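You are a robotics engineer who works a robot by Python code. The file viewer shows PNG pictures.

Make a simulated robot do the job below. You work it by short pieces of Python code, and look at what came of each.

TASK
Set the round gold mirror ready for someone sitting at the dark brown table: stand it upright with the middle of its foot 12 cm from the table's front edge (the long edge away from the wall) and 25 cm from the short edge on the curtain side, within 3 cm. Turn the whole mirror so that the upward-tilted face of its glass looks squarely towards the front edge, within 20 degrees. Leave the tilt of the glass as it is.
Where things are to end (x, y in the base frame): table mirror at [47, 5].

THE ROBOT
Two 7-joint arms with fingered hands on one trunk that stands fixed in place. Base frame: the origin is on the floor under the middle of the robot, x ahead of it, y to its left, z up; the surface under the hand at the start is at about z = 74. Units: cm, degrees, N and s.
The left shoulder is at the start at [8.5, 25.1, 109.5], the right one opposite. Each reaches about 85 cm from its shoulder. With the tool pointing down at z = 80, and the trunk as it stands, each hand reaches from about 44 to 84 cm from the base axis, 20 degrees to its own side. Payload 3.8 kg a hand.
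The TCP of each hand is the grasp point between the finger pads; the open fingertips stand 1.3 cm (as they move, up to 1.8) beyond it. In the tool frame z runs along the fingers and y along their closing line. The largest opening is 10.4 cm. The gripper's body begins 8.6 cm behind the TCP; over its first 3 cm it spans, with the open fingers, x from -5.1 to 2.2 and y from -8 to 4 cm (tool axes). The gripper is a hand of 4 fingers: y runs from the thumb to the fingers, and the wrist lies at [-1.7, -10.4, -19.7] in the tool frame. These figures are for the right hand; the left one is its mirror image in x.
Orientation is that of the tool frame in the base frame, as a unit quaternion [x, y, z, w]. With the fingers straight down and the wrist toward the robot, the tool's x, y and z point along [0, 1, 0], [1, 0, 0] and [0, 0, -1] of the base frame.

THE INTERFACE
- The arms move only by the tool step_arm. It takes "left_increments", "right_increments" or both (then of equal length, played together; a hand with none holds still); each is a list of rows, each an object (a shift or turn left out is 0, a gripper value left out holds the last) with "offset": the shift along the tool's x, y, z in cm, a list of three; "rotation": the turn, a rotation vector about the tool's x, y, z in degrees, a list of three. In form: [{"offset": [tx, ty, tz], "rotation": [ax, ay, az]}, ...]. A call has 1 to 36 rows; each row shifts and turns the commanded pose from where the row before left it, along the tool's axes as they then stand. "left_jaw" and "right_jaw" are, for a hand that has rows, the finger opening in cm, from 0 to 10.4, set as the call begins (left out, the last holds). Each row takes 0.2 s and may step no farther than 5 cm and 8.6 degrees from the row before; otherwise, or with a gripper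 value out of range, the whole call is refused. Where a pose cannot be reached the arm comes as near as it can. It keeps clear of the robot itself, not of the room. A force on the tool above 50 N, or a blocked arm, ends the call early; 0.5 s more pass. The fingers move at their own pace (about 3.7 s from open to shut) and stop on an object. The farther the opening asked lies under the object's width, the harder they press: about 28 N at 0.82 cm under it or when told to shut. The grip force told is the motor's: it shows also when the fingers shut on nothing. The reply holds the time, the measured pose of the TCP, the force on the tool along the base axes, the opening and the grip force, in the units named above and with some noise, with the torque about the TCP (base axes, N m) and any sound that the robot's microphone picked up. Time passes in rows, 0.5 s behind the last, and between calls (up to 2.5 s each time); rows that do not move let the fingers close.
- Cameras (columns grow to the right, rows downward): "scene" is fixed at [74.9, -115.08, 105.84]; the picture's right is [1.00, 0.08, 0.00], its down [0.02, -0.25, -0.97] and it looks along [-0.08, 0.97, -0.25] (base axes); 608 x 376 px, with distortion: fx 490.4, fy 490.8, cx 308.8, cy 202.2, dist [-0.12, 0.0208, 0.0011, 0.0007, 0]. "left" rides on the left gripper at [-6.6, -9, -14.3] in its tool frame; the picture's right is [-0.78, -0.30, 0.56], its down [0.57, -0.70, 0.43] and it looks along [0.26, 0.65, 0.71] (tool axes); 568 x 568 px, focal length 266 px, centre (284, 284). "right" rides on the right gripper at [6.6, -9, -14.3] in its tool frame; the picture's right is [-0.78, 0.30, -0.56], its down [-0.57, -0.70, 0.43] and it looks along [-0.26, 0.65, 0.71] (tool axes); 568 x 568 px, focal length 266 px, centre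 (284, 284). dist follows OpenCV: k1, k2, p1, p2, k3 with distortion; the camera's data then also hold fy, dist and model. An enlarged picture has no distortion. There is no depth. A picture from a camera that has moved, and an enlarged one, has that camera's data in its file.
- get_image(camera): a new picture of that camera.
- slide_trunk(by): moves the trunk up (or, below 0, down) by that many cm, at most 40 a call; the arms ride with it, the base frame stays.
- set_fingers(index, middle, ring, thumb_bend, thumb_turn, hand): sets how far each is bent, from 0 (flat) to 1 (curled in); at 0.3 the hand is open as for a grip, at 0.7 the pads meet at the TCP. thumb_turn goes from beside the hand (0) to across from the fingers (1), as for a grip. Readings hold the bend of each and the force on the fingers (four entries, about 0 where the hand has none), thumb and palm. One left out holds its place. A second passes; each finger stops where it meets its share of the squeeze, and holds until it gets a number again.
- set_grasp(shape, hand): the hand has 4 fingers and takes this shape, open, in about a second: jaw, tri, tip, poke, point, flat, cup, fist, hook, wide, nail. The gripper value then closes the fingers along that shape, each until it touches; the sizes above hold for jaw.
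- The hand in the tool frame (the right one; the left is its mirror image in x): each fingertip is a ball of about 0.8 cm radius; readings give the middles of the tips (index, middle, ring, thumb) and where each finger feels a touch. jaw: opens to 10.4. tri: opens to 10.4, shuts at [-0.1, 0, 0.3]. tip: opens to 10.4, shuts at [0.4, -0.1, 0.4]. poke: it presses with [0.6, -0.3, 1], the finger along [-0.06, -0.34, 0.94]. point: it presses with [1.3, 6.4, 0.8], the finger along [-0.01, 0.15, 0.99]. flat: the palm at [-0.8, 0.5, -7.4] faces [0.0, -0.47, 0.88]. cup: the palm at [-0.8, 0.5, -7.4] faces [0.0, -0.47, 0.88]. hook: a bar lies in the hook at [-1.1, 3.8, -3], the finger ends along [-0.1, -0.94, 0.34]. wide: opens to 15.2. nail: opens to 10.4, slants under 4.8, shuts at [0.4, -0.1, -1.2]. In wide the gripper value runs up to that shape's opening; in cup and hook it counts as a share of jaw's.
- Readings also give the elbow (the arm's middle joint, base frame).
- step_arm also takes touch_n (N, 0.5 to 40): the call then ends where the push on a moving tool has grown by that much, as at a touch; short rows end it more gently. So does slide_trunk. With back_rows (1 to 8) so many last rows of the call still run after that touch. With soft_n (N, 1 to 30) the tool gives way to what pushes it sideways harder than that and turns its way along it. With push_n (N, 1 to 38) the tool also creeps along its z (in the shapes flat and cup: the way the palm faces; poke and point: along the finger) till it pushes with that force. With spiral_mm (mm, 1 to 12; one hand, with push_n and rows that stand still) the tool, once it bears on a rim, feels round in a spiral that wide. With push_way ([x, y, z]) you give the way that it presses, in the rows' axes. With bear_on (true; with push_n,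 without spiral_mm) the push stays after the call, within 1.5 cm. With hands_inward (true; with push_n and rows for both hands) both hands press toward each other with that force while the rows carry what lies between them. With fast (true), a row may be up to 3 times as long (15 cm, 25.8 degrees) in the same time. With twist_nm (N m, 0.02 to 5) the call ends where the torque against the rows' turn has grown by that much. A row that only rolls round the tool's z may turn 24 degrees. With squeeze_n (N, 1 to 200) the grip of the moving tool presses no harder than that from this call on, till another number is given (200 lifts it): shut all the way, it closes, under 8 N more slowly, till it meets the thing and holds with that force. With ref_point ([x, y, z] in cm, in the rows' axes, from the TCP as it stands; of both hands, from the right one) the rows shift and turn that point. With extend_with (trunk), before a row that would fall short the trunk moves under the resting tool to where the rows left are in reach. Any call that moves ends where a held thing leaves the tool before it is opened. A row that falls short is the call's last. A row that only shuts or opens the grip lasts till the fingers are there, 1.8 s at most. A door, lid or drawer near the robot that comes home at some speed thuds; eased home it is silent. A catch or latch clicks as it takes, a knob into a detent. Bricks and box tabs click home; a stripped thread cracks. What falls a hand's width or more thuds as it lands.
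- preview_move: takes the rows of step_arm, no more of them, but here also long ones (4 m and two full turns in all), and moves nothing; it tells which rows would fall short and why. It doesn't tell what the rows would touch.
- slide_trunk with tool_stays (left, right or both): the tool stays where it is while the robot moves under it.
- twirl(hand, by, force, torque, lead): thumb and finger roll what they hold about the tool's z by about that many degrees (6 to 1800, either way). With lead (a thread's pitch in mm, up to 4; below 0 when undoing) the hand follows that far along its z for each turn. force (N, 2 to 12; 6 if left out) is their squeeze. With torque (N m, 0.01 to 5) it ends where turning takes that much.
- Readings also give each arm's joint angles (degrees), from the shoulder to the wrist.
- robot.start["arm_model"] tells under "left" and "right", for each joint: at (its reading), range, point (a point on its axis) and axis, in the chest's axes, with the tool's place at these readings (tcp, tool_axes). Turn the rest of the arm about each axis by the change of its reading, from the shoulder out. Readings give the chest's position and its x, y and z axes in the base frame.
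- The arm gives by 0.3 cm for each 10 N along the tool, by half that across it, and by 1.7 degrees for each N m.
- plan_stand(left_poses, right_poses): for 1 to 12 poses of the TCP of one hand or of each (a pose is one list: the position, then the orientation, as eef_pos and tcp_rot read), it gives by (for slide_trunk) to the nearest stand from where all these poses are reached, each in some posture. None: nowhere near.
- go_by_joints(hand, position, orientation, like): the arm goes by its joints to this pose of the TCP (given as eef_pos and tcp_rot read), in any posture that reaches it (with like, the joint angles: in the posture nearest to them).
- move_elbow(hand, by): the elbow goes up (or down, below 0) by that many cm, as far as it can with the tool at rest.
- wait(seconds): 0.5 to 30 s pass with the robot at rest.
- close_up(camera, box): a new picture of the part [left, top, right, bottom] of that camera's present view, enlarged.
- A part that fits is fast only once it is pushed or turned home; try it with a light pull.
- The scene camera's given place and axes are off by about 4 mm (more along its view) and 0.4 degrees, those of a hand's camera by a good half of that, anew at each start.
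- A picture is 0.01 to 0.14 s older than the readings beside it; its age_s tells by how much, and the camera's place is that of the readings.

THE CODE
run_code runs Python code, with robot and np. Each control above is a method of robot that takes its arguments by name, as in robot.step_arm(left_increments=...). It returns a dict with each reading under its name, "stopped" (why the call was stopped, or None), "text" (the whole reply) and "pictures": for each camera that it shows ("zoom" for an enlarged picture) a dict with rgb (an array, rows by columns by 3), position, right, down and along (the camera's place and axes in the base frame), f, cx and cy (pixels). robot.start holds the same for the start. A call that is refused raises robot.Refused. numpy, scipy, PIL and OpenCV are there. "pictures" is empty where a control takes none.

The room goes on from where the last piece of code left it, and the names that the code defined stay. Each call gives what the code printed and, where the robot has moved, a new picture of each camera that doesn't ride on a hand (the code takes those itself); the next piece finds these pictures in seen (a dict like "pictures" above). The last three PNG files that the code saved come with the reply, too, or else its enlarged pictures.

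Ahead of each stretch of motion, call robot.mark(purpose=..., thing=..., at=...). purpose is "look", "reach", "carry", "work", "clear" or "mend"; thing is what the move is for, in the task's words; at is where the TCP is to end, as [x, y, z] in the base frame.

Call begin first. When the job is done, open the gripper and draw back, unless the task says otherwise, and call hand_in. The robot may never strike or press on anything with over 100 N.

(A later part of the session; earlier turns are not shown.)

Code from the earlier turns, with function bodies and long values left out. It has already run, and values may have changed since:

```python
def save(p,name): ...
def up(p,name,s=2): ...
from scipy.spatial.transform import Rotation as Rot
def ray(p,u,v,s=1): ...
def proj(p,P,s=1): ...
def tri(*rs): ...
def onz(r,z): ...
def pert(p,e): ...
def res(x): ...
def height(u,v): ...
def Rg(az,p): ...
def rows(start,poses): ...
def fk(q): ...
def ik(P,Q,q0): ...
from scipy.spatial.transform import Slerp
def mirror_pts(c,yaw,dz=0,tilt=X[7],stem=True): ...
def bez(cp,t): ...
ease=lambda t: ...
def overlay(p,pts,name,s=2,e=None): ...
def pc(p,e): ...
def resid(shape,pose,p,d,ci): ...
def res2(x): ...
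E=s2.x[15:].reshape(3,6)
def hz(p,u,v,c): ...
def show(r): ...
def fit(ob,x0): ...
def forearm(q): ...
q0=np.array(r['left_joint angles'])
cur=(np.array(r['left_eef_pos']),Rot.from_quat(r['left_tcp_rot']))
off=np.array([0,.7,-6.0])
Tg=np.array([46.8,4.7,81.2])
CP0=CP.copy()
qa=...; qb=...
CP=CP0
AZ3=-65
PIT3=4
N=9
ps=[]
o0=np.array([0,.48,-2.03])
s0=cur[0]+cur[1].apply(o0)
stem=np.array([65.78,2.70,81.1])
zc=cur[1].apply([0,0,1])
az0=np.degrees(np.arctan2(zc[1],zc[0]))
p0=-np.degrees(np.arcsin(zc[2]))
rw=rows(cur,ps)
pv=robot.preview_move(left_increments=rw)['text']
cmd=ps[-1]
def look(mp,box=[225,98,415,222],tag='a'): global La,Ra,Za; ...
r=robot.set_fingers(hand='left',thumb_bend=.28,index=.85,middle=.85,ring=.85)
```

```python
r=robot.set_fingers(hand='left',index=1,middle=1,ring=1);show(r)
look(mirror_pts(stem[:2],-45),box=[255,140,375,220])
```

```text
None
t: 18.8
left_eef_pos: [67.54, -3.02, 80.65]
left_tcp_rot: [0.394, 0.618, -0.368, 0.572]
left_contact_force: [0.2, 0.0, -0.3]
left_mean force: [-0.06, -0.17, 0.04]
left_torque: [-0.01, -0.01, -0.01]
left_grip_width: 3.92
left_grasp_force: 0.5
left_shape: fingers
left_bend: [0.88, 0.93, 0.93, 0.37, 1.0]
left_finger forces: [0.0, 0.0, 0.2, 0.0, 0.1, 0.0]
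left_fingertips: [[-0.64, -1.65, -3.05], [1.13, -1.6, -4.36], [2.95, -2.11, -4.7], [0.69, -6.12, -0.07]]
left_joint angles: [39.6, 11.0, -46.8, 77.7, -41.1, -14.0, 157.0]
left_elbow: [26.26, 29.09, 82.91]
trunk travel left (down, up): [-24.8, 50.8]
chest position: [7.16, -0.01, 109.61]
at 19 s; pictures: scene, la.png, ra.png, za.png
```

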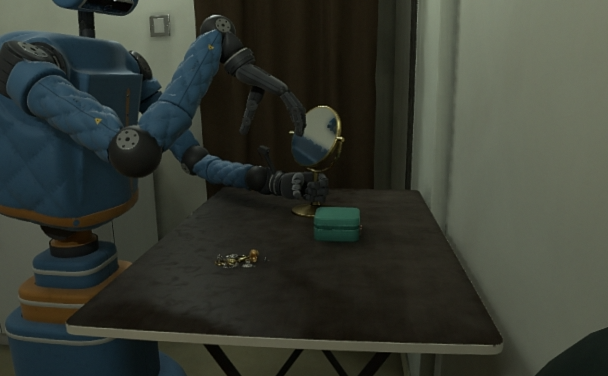

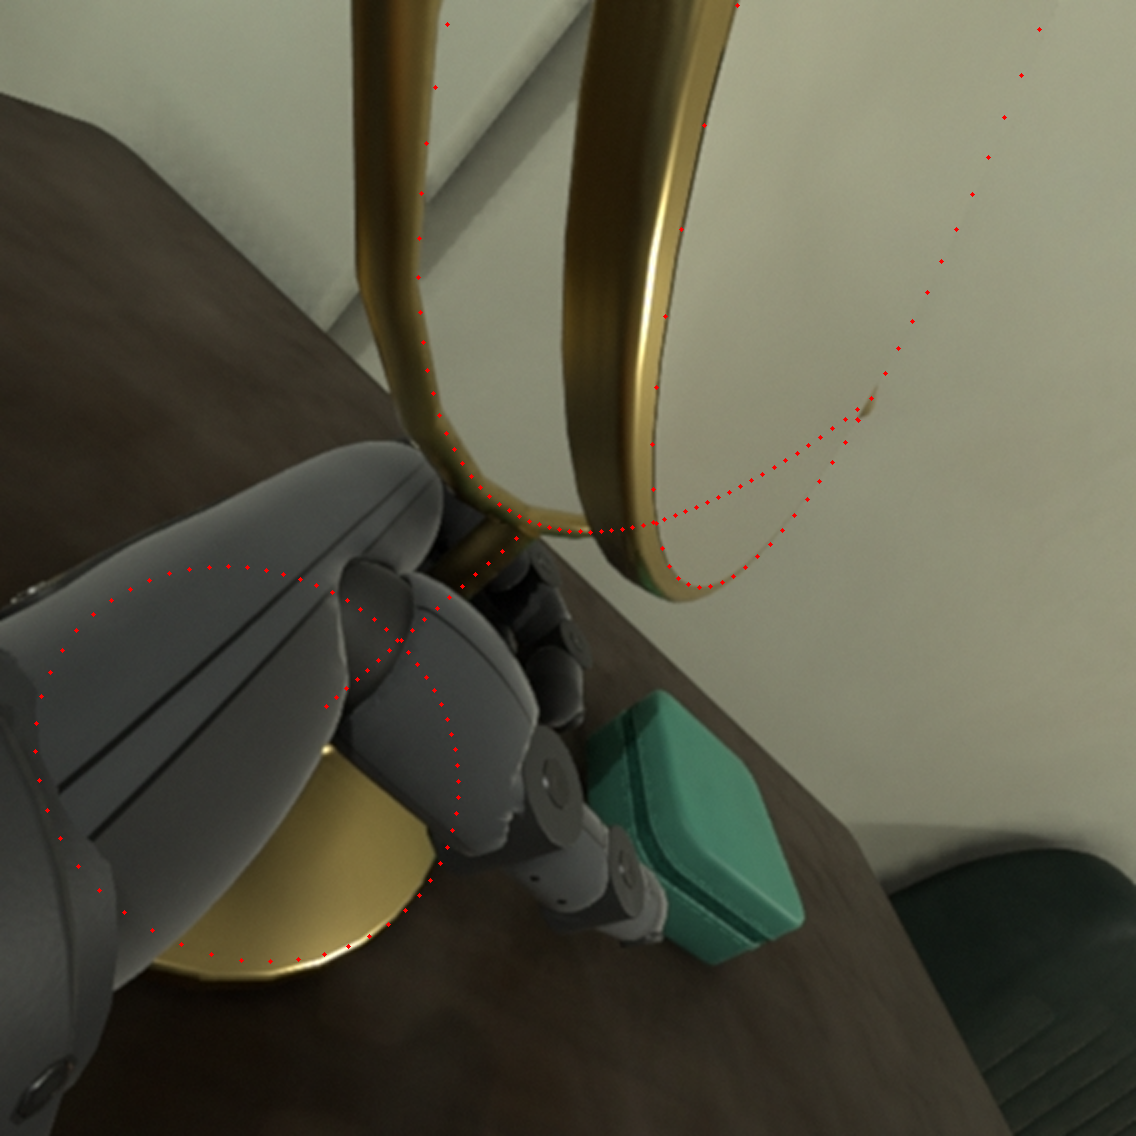

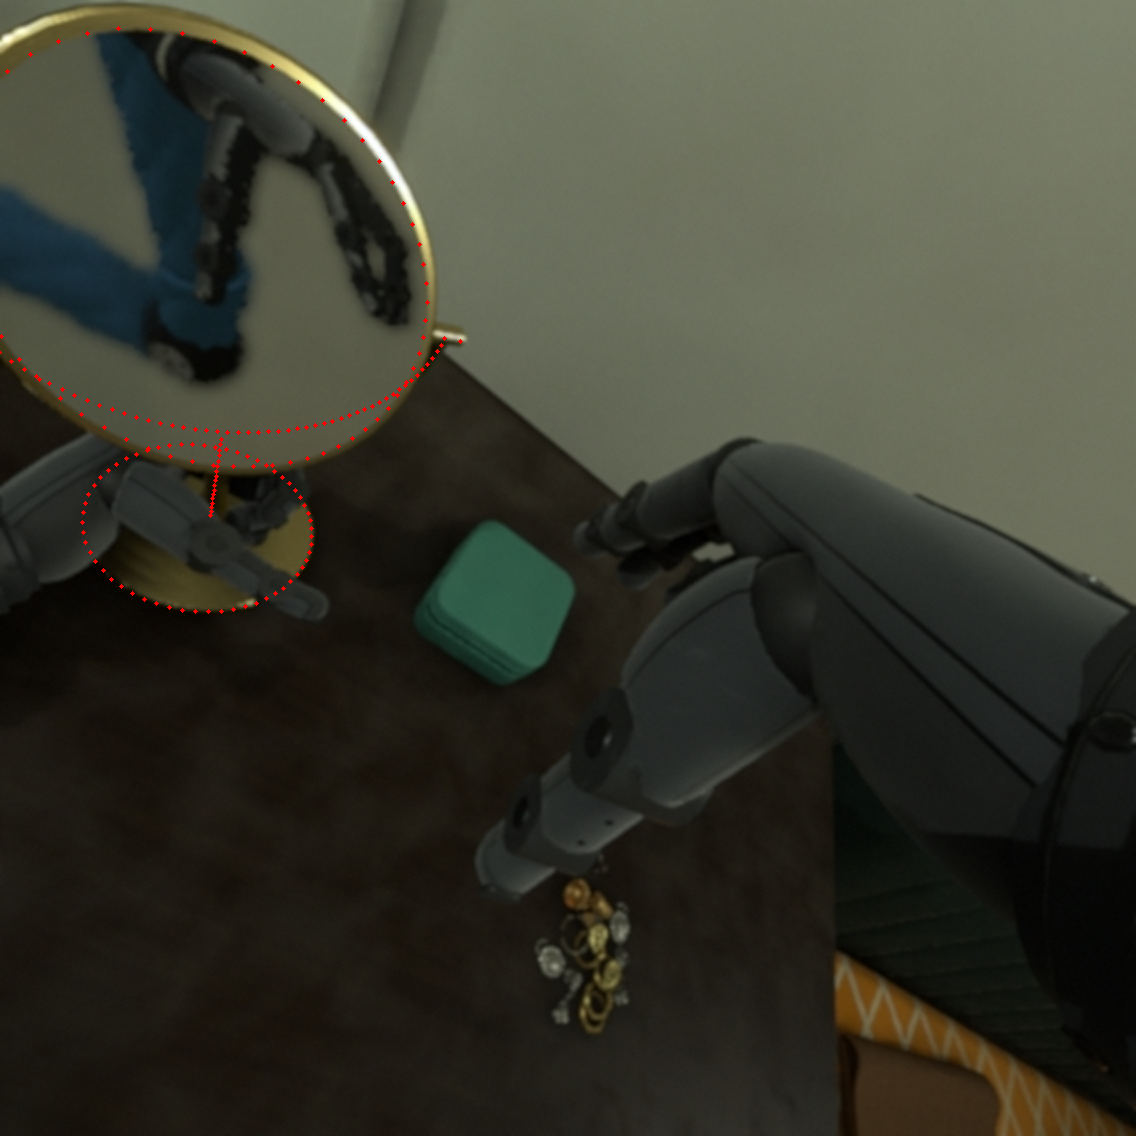

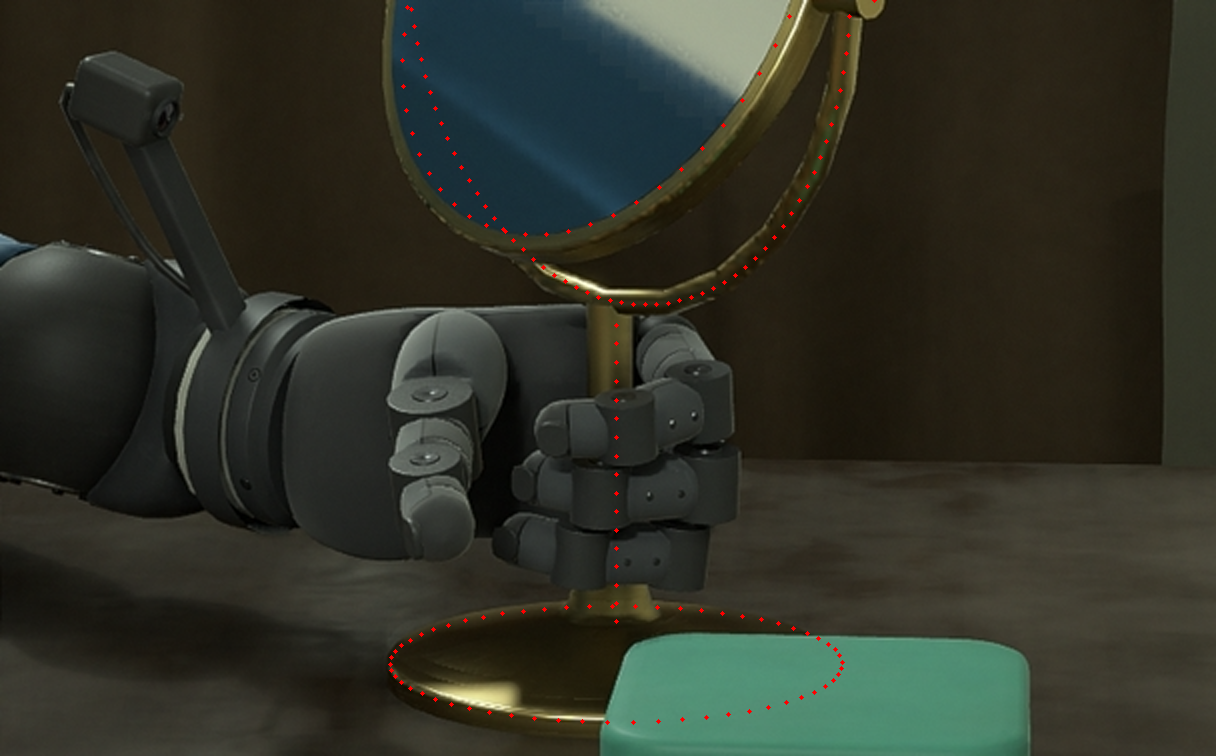

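```python
r=robot.wait(seconds=1.0);show(r)
```

```text
None
t: 19.8
left_eef_pos: [67.54, -3.02, 80.65]
left_tcp_rot: [0.394, 0.618, -0.368, 0.573]
left_contact_force: [0.6, 0.3, -0.3]
left_mean force: [0.44, 0.14, 0.18]
left_torque: [-0.04, -0.02, 0.02]
left_grip_width: 4.94
left_grasp_force: 0.4
left_shape: fingers
left_bend: [0.93, 1.0, 0.98, 0.37, 1.0]
left_finger forces: [0.0, 0.1, 0.2, 0.1, 0.0, 0.0]
left_fingertips: [[-0.75, -1.55, -4.38], [1.18, -0.78, -5.57], [2.88, -1.34, -5.77], [0.69, -6.12, -0.07]]
left_joint angles: [39.6, 11.0, -46.8, 77.7, -41.1, -14.1, 157.0]
left_elbow: [26.26, 29.09, 82.91]
trunk travel left (down, up): [-24.8, 50.8]
chest position: [7.16, -0.01, 109.61]
at 20 s; pictures: scene
```

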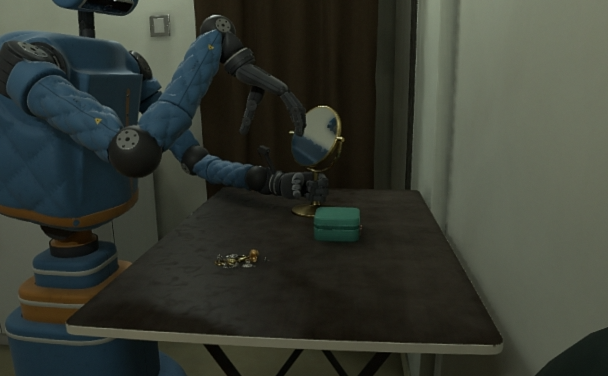

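```python
r=robot.wait(seconds=0.8);print(r['left_bend'],r['left_fingertips'],r['left_finger forces'])
r=robot.set_fingers(hand='left',thumb_bend=.7);show(r)
look(mirror_pts(stem[:2],-45),box=[255,140,375,220])
```

```text
[0.97, 1.0, 1.0, 0.37, 1.0] [[-0.78, -0.99, -5.23], [1.08, -0.69, -5.6], [3.01, -1.05, -6.24], [0.69, -6.12, -0.07]] [0.1, 0.0, 0.4, 0.0, 0.0, 0.0]
None
t: 21.9
left_eef_pos: [67.54, -3.03, 80.65]
left_tcp_rot: [0.394, 0.618, -0.368, 0.573]
left_contact_force: [0.7, 0.9, 0.3]
left_mean force: [0.21, 0.01, -0.07]
left_torque: [0.0, 0.02, -0.05]
left_grip_width: 4.43
left_grasp_force: 0.3
left_shape: fingers
left_bend: [1.0, 1.0, 1.0, 0.39, 1.0]
left_finger forces: [0.4, 0.1, 0.3, 0.0, 0.1, 0.0]
left_fingertips: [[-0.8, -0.48, -5.65], [1.08, -0.69, -5.6], [3.01, -1.05, -6.24], [-0.09, -0.89, 0.25]]
left_touch: [-, -, [3.5, 1.32, -5.72], -]
left_joint angles: [39.6, 11.0, -46.8, 77.7, -41.1, -14.1, 157.0]
left_elbow: [26.26, 29.09, 82.91]
trunk travel left (down, up): [-24.8, 50.8]
chest position: [7.16, -0.01, 109.61]
at 22 s; pictures: scene, la.png, ra.png, za.png
```

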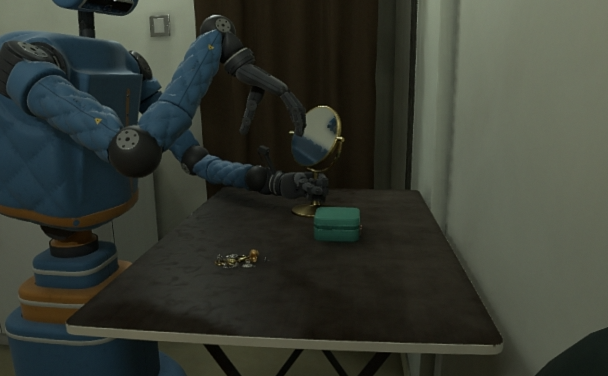

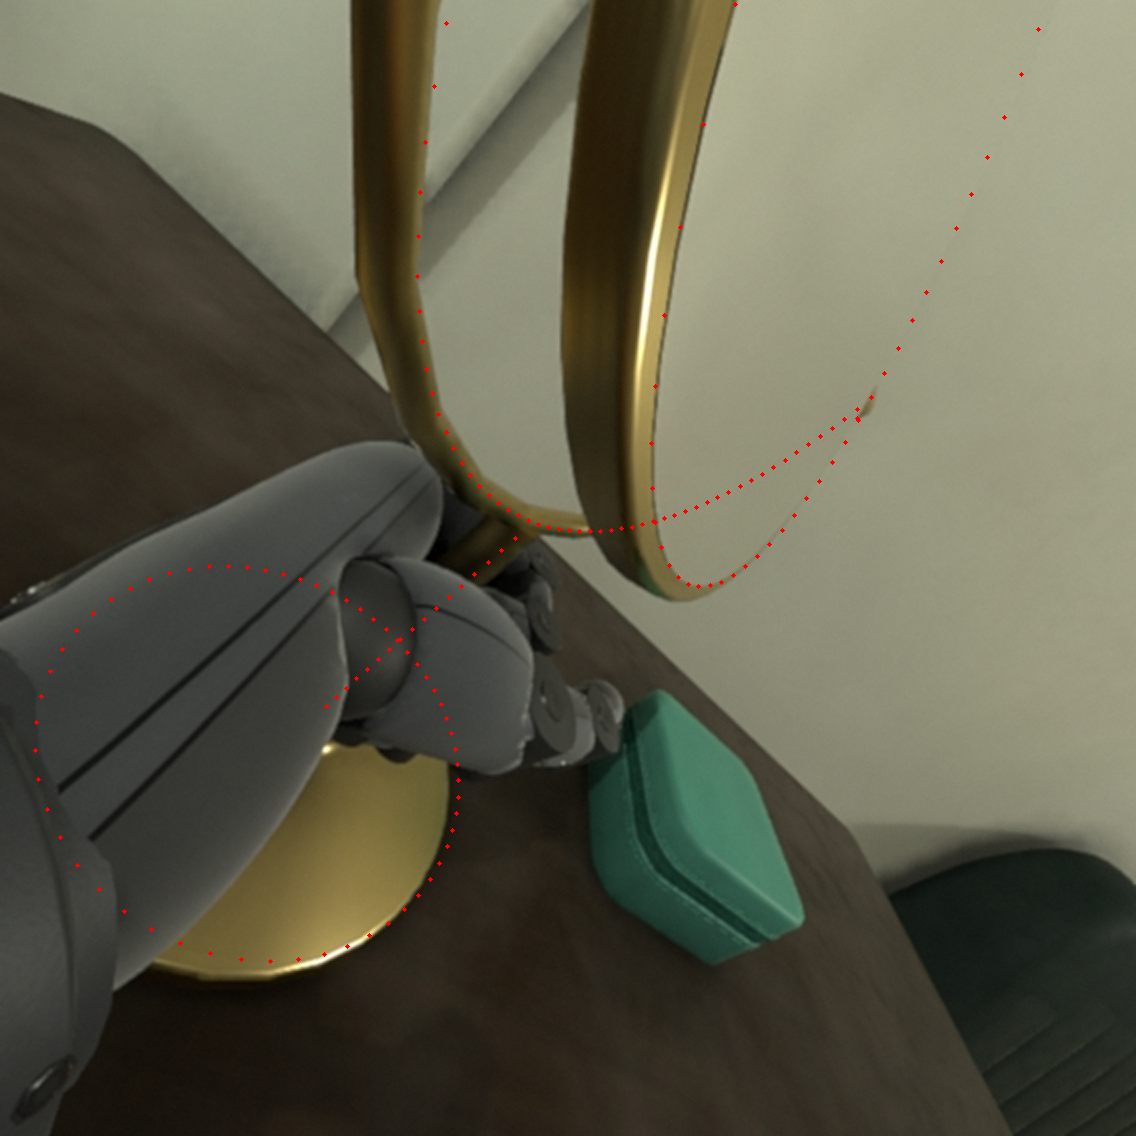

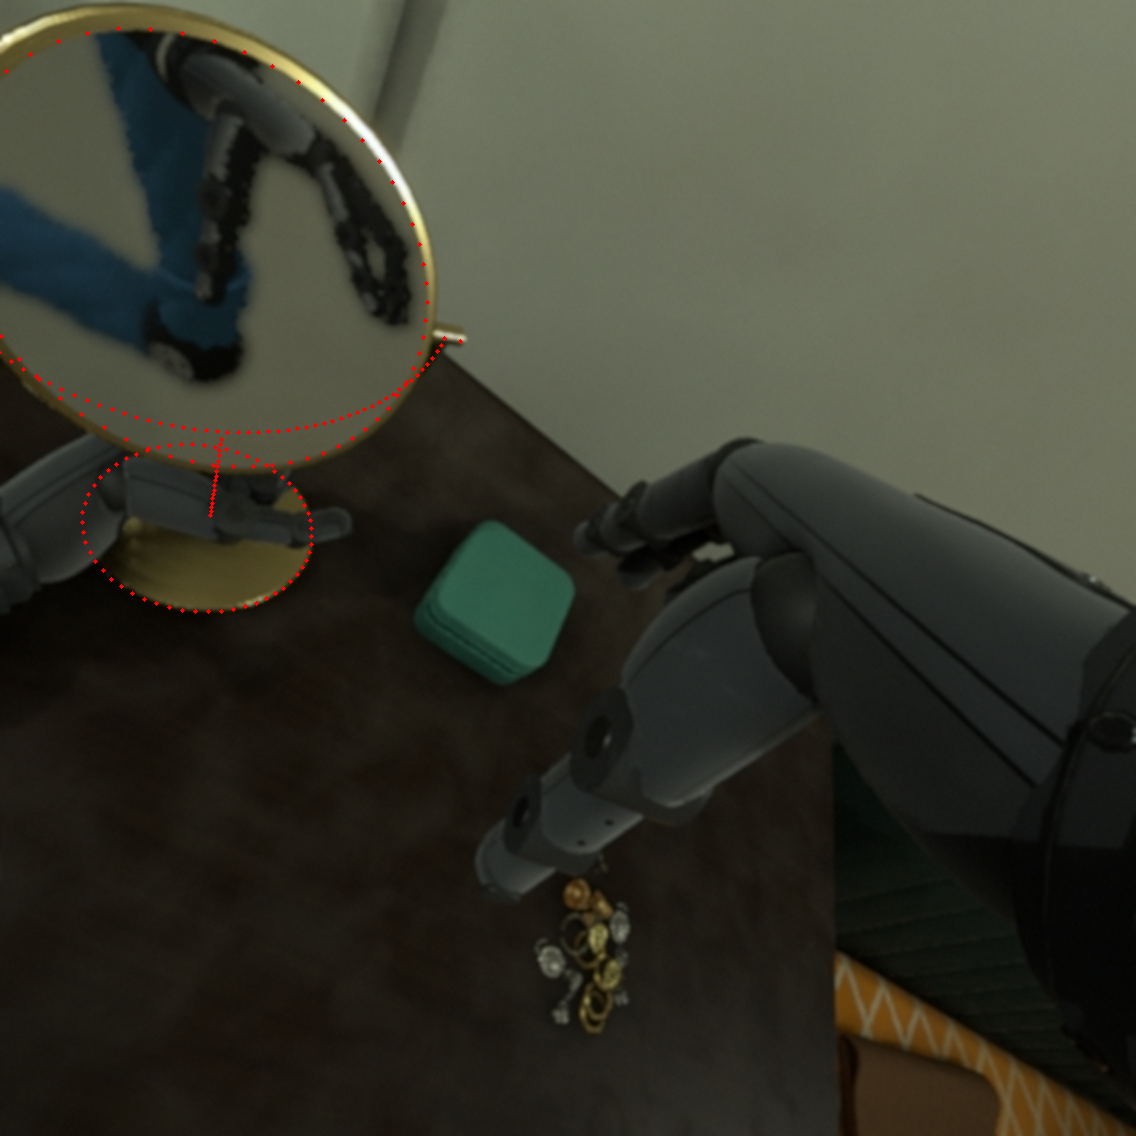

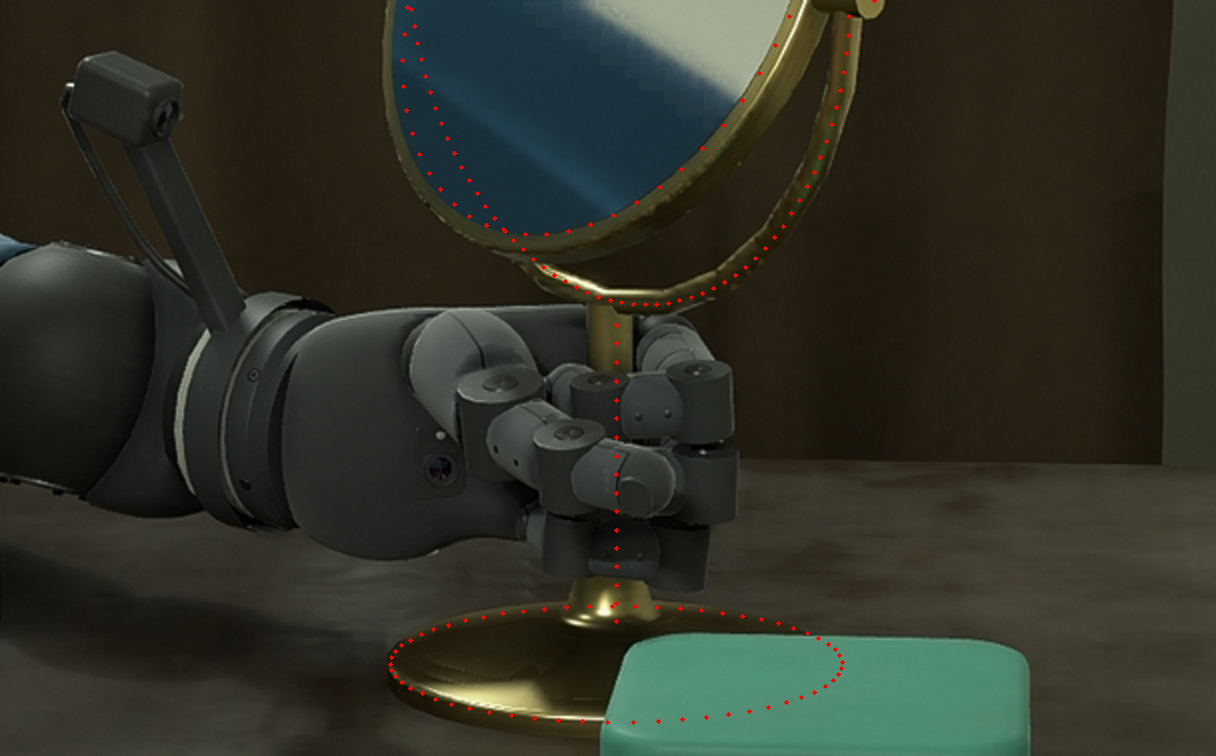

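```python
r=robot.set_fingers(hand='left',thumb_bend=1.0);show(r)
```

```text
None
t: 23.2
left_eef_pos: [67.59, -3.09, 80.8]
left_tcp_rot: [0.394, 0.619, -0.365, 0.573]
left_contact_force: [-0.7, -2.4, -0.5]
left_mean force: [-0.12, -0.61, -0.3]
left_torque: [0.03, -0.05, 0.08]
left_grip_width: 3.62
left_grasp_force: 2.9
left_shape: fingers
left_bend: [1.0, 1.0, 1.0, 0.86, 1.0]
left_finger forces: [4.3, 0.0, 0.9, 0.1, 0.1, 0.1]
left_fingertips: [[-0.86, -0.27, -5.85], [1.08, -0.69, -5.6], [3.04, -0.95, -6.09], [-0.61, 1.41, -0.96]]
left_touch: [[-0.79, -0.37, -5.51], -, [3.47, 1.35, -5.78], -]
left_joint angles: [39.5, 10.8, -46.7, 77.7, -41.4, -14.2, 156.9]
left_elbow: [26.15, 29.18, 82.5]
trunk travel left (down, up): [-24.8, 50.8]
chest position: [7.15, -0.03, 109.61]
at 23 s; pictures: scene
```

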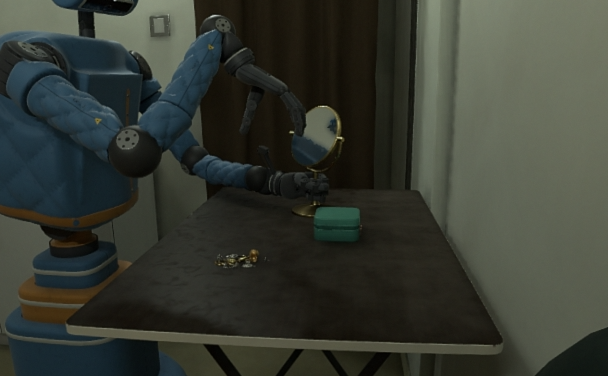

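```python
Q4=Rg(AZ3-45,PIT3);Tt=np.array([46.8,4.7,81.1])-Q4.apply(off)
robot.mark(purpose='carry',thing='table mirror',at=[float(v) for v in Tt])
base=cmd
ps=[(cmd[0]+[0,0,3.0*ease(i/8)],cmd[1]) for i in range(1,9)]
r=robot.step_arm(left_increments=rows(cmd,ps));cmd=ps[-1];show(r)
look(mirror_pts(stem[:2],-45,dz=2.4),box=[225,90,425,222])
```

```text
None
t: 25.1
left_eef_pos: [67.68, -3.12, 83.78]
left_tcp_rot: [0.392, 0.618, -0.367, 0.574]
left_contact_force: [-0.4, 0.2, -5.1]
left_torque: [-0.35, -0.11, -0.01]
left_grip_width: 3.47
left_grasp_force: 5.0
left_shape: fingers
left_bend: [1.0, 1.0, 1.0, 0.85, 1.0]
left_finger forces: [6.3, 0.1, 0.5, 0.0, 0.0, 2.6]
left_fingertips: [[-0.79, -0.45, -5.79], [1.08, -0.69, -5.6], [3.04, -0.95, -6.09], [-0.57, 1.55, -1.23]]
left_touch: [[-0.68, -0.22, -5.46], -, [3.32, 1.36, -5.96], -]
left_joint angles: [41.2, 12.4, -47.2, 82.7, -29.1, -18.0, 146.7]
left_elbow: [26.71, 29.78, 82.9]
left joints allow a turn about the tool's z of: [80.0, -150.0]
trunk travel left (down, up): [-24.8, 50.8]
chest position: [7.22, -0.01, 109.62]
at 25 s; pictures: scene, la.png, ra.png, za.png
```

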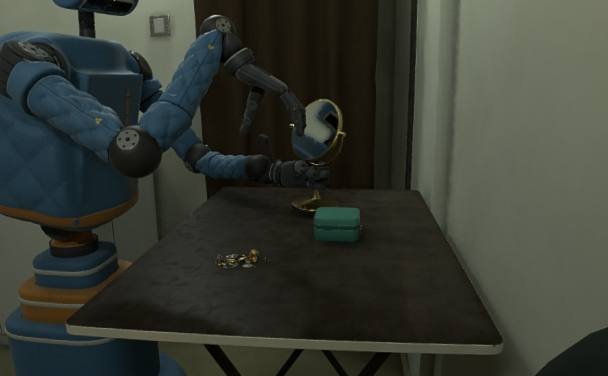

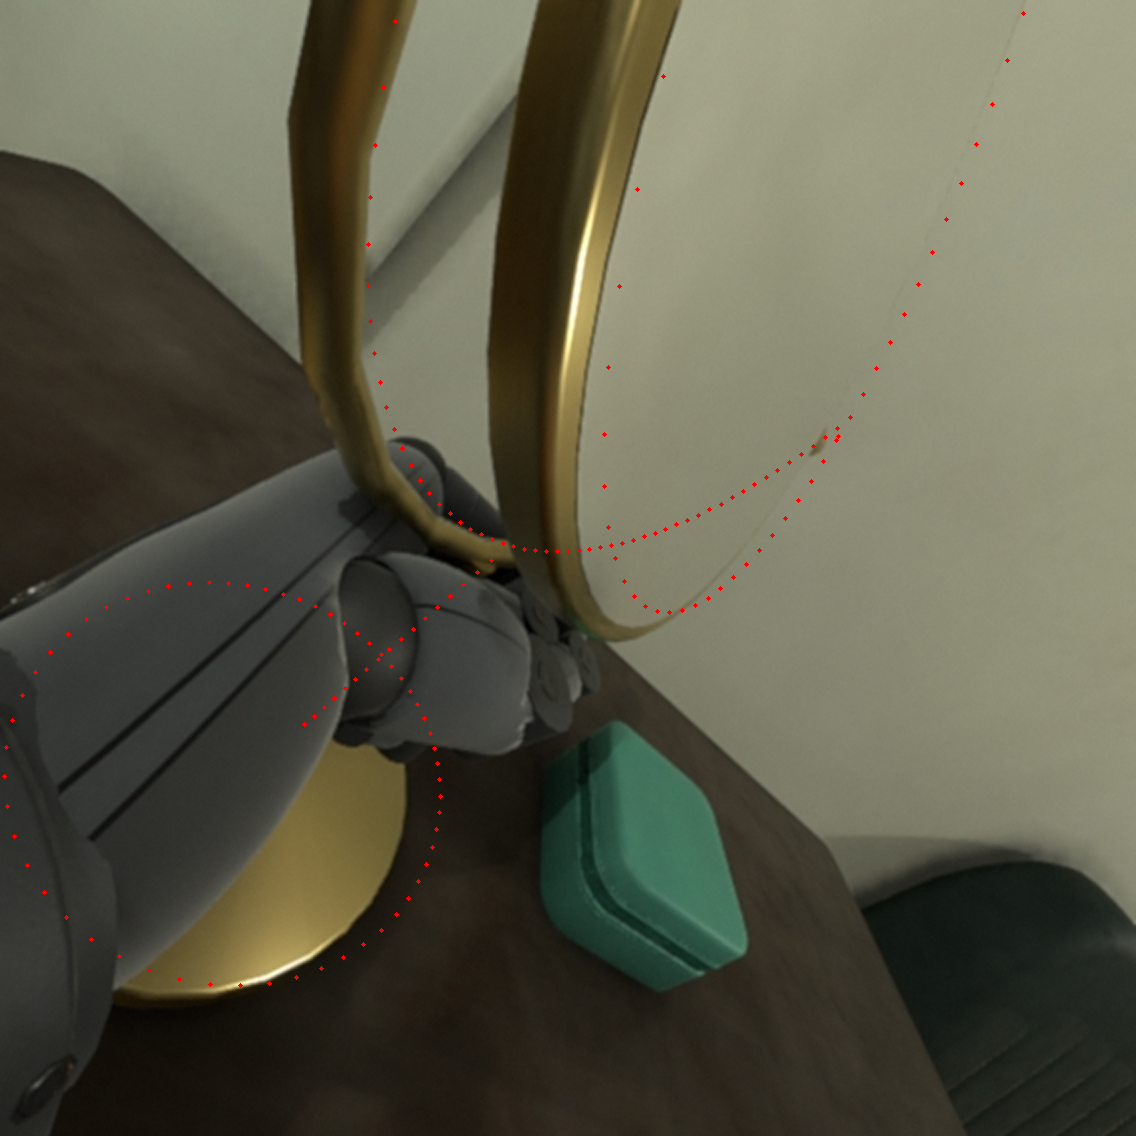

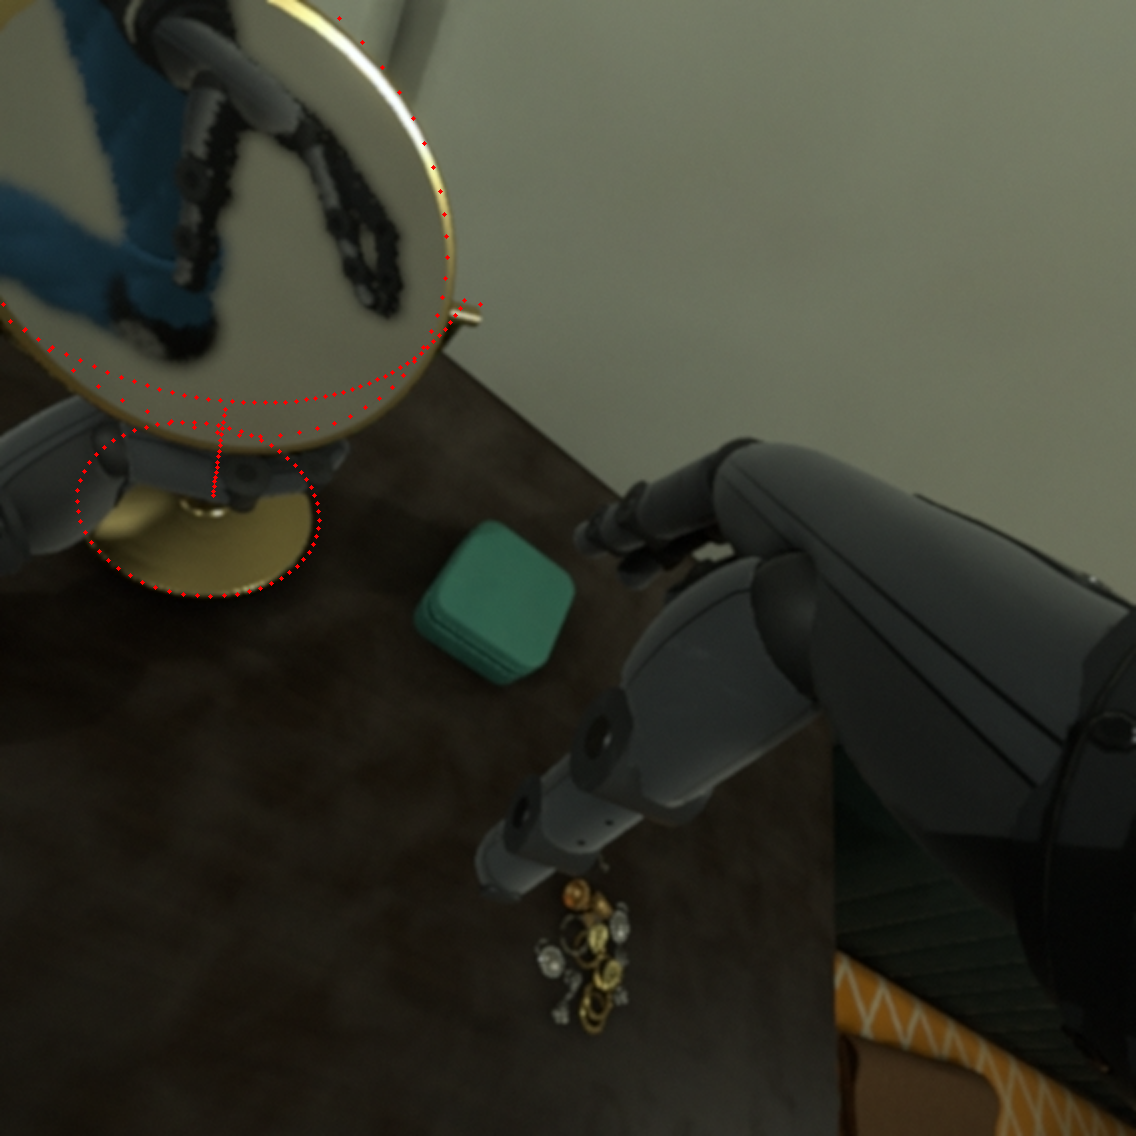

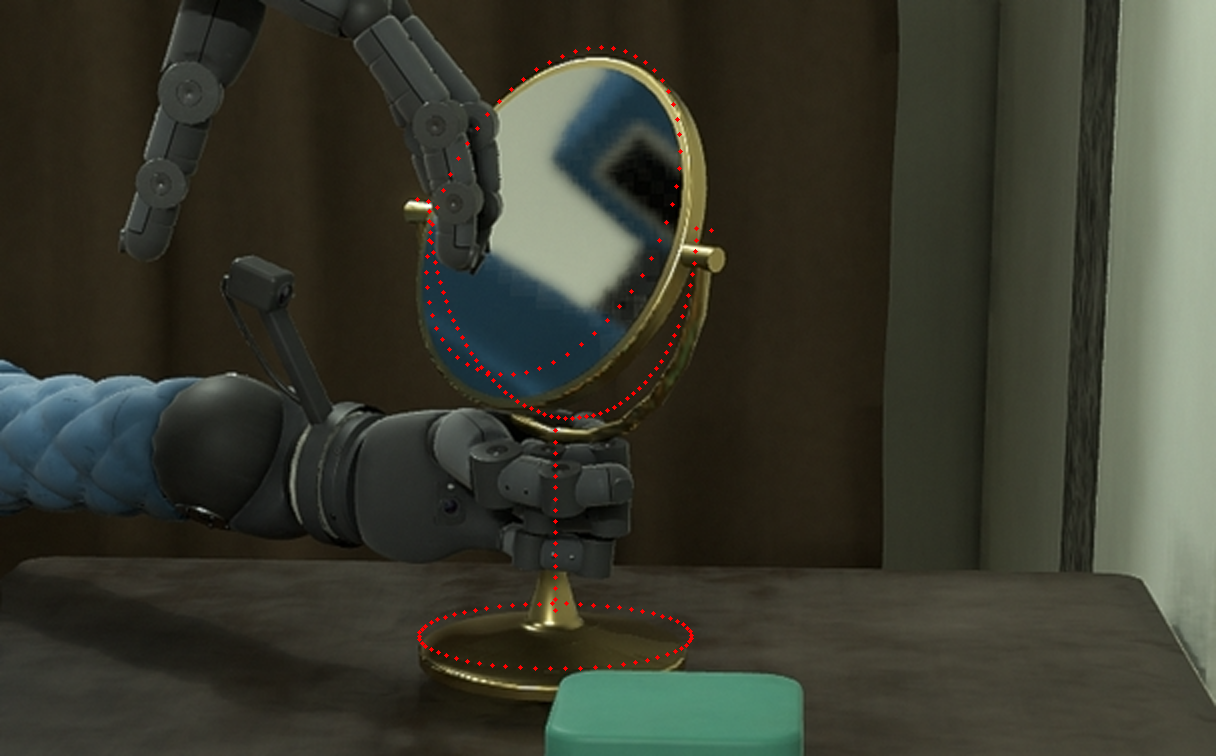

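```python
s0=cmd[0]+cmd[1].apply(off);s1=np.array([46.8,4.7,s0[2]]);N=22;ps=[]
for i in range(1,N+1):
    t=i/N;a=ease(t);QQ=Rg(AZ3-45*a,PIT3)
    ps.append((s0+(s1-s0)*a+[0,0,1.0*np.sin(np.pi*t)]-QQ.apply(off),QQ))
rw=rows(cmd,ps);pv=robot.preview_move(left_increments=rw)['text'];print(pv)
assert 'every row is in reach' in pv
r=robot.step_arm(left_increments=rw);cmd=ps[-1];show(r)
look(mirror_pts(s1[:2],-90,dz=1.7),box=[140,90,340,222])
```

```text
every row is in reach
left fingertips at the last pose, as now bent (base frame): [[45.7, 4.8, 85.1], [45.4, 4.9, 83.1], [45.3, 5.6, 81.3], [45.9, -0.1, 84.5]]
None
t: 30.6
left_eef_pos: [44.18, -0.72, 83.92]
left_tcp_rot: [0.599, 0.42, -0.561, 0.387]
left_contact_force: [-0.1, 0.9, -5.9]
left_torque: [-0.34, 0.19, -0.01]
left_grip_width: 3.48
left_grasp_force: 6.3
left_shape: fingers
left_bend: [1.0, 1.0, 1.0, 0.85, 1.0]
left_finger forces: [8.4, 0.0, 1.7, 0.0, 0.1, 2.0]
left_fingertips: [[-0.79, -0.45, -5.79], [1.08, -0.69, -5.6], [3.05, -0.83, -6.63], [-0.57, 1.55, -1.23]]
left_touch: [[-0.72, -0.19, -5.48], -, [3.25, 1.41, -6.01], -]
left_joint angles: [48.1, 44.6, -72.5, 107.9, -17.4, 13.4, 153.3]
left_elbow: [24.67, 45.68, 90.37]
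left joints allow a turn about the tool's z of: [360.0, -60.0]
trunk travel left (down, up): [-24.8, 50.8]
chest position: [6.99, -0.06, 109.71]
at 31 s; pictures: scene, la.png, ra.png, za.png
```

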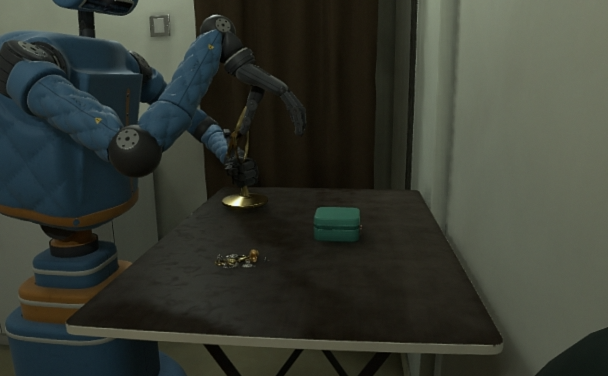

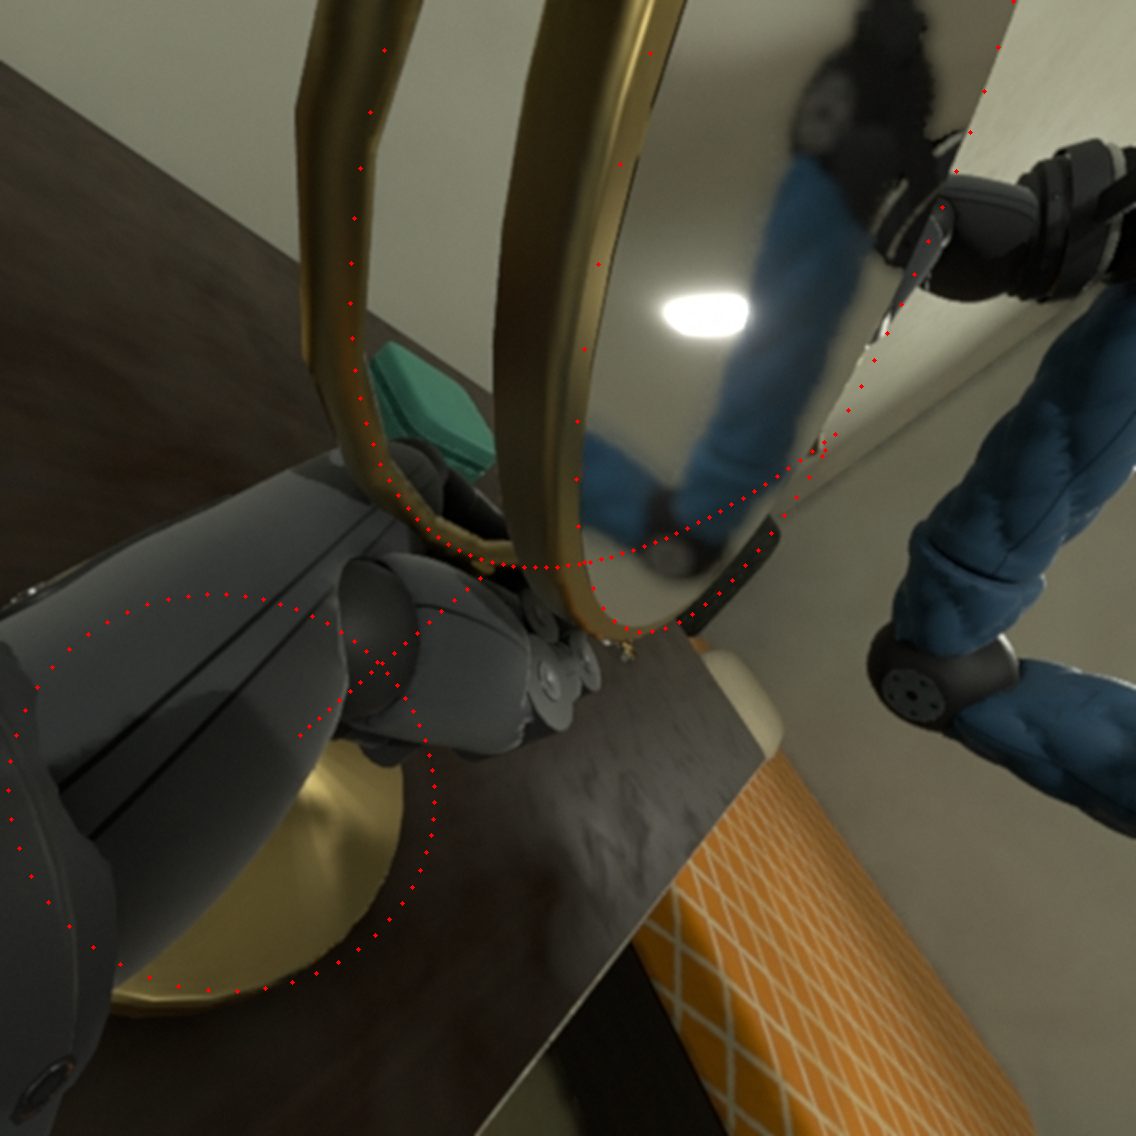

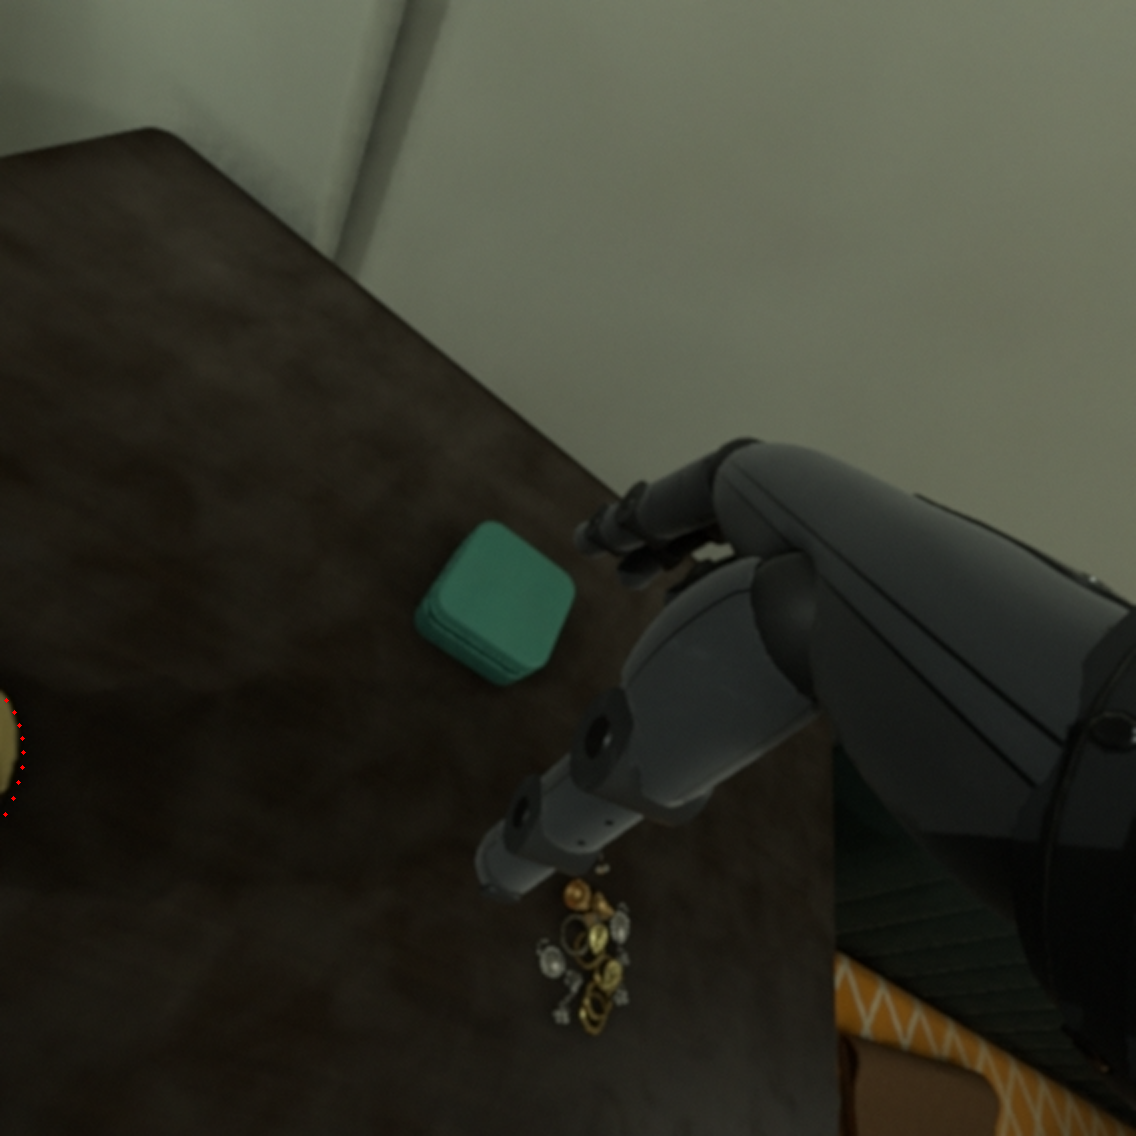

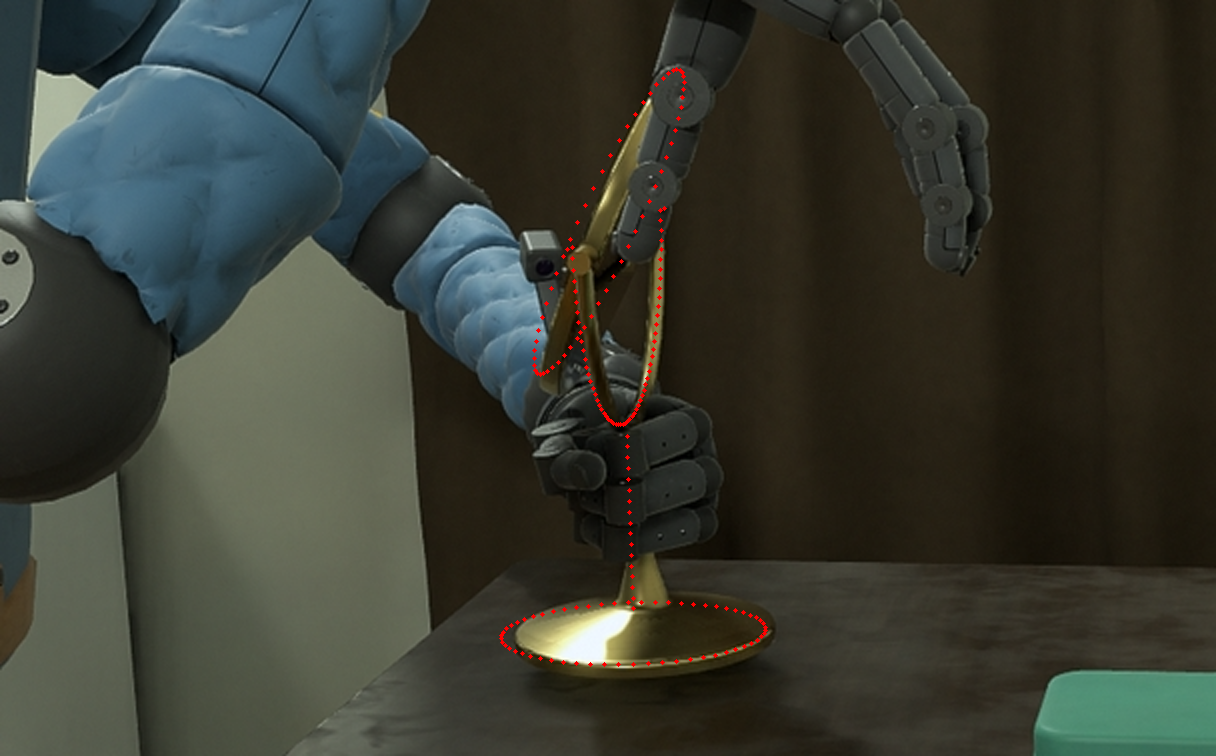

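```python
s0=cmd[0]+cmd[1].apply(off);N=10;ps=[]
for i in range(1,N+1):
    t=i/N;a=ease(min(1,t/.5));QQ=Rg(AZ3-45-2*a,PIT3-2.5*a)
    ps.append((s0+[0,0,-2.5*t]-QQ.apply(off),QQ))
rw=rows(cmd,ps);pv=robot.preview_move(left_increments=rw)['text'];print(pv)
assert 'every row is in reach' in pv
robot.mark(purpose='carry',thing='table mirror',at=[float(v) for v in ps[-1][0]])
r=robot.step_arm(left_increments=rw,touch_n=5);show(r);print(ps[-1][0])
look(mirror_pts([47,5],-90),box=[140,90,340,222])
```

```text
every row is in reach
left fingertips at the last pose, as now bent (base frame): [[45.7, 4.9, 82.6], [45.4, 4.9, 80.7], [45.6, 5.9, 78.8], [45.8, -0.1, 82.2]]
stopped in row 9 (left hand): the force on the tool changed by as much as was asked; the commanded pose now lies on the row's line, as far along as the tool got
t: 32.9
left_eef_pos: [43.96, -0.52, 82.33]
left_tcp_rot: [0.594, 0.402, -0.578, 0.389]
left_contact_force: [-0.1, -0.5, -4.5]
left_torque: [-0.27, 0.14, -0.03]
left_grip_width: 3.39
left_grasp_force: 3.6
left_shape: fingers
left_bend: [1.0, 1.0, 1.0, 0.84, 1.0]
left_finger forces: [4.6, 0.1, 0.9, 0.0, 0.1, 1.6]
left_fingertips: [[-0.82, -0.37, -5.87], [1.08, -0.69, -5.6], [3.0, -1.05, -6.18], [-0.7, 1.69, -1.3]]
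left_touch: [[-0.66, -0.16, -5.17], -, [3.25, 1.35, -6.13], -]
left_joint angles: [45.6, 42.8, -71.3, 103.4, -13.8, 19.3, 148.8]
left_elbow: [24.17, 44.7, 89.12]
left joints allow a turn about the tool's z of: [120.0, -60.0]
trunk travel left (down, up): [-24.8, 50.8]
chest position: [7.05, 0.09, 109.8]
stopped in row 9 (left hand): the force on the tool changed by as much as was asked; the commanded pose now lies on the row's line, as far along as the tool got
[43.9  -0.6  81.44]
at 33 s; pictures: scene, la.png, ra.png, za.png
```

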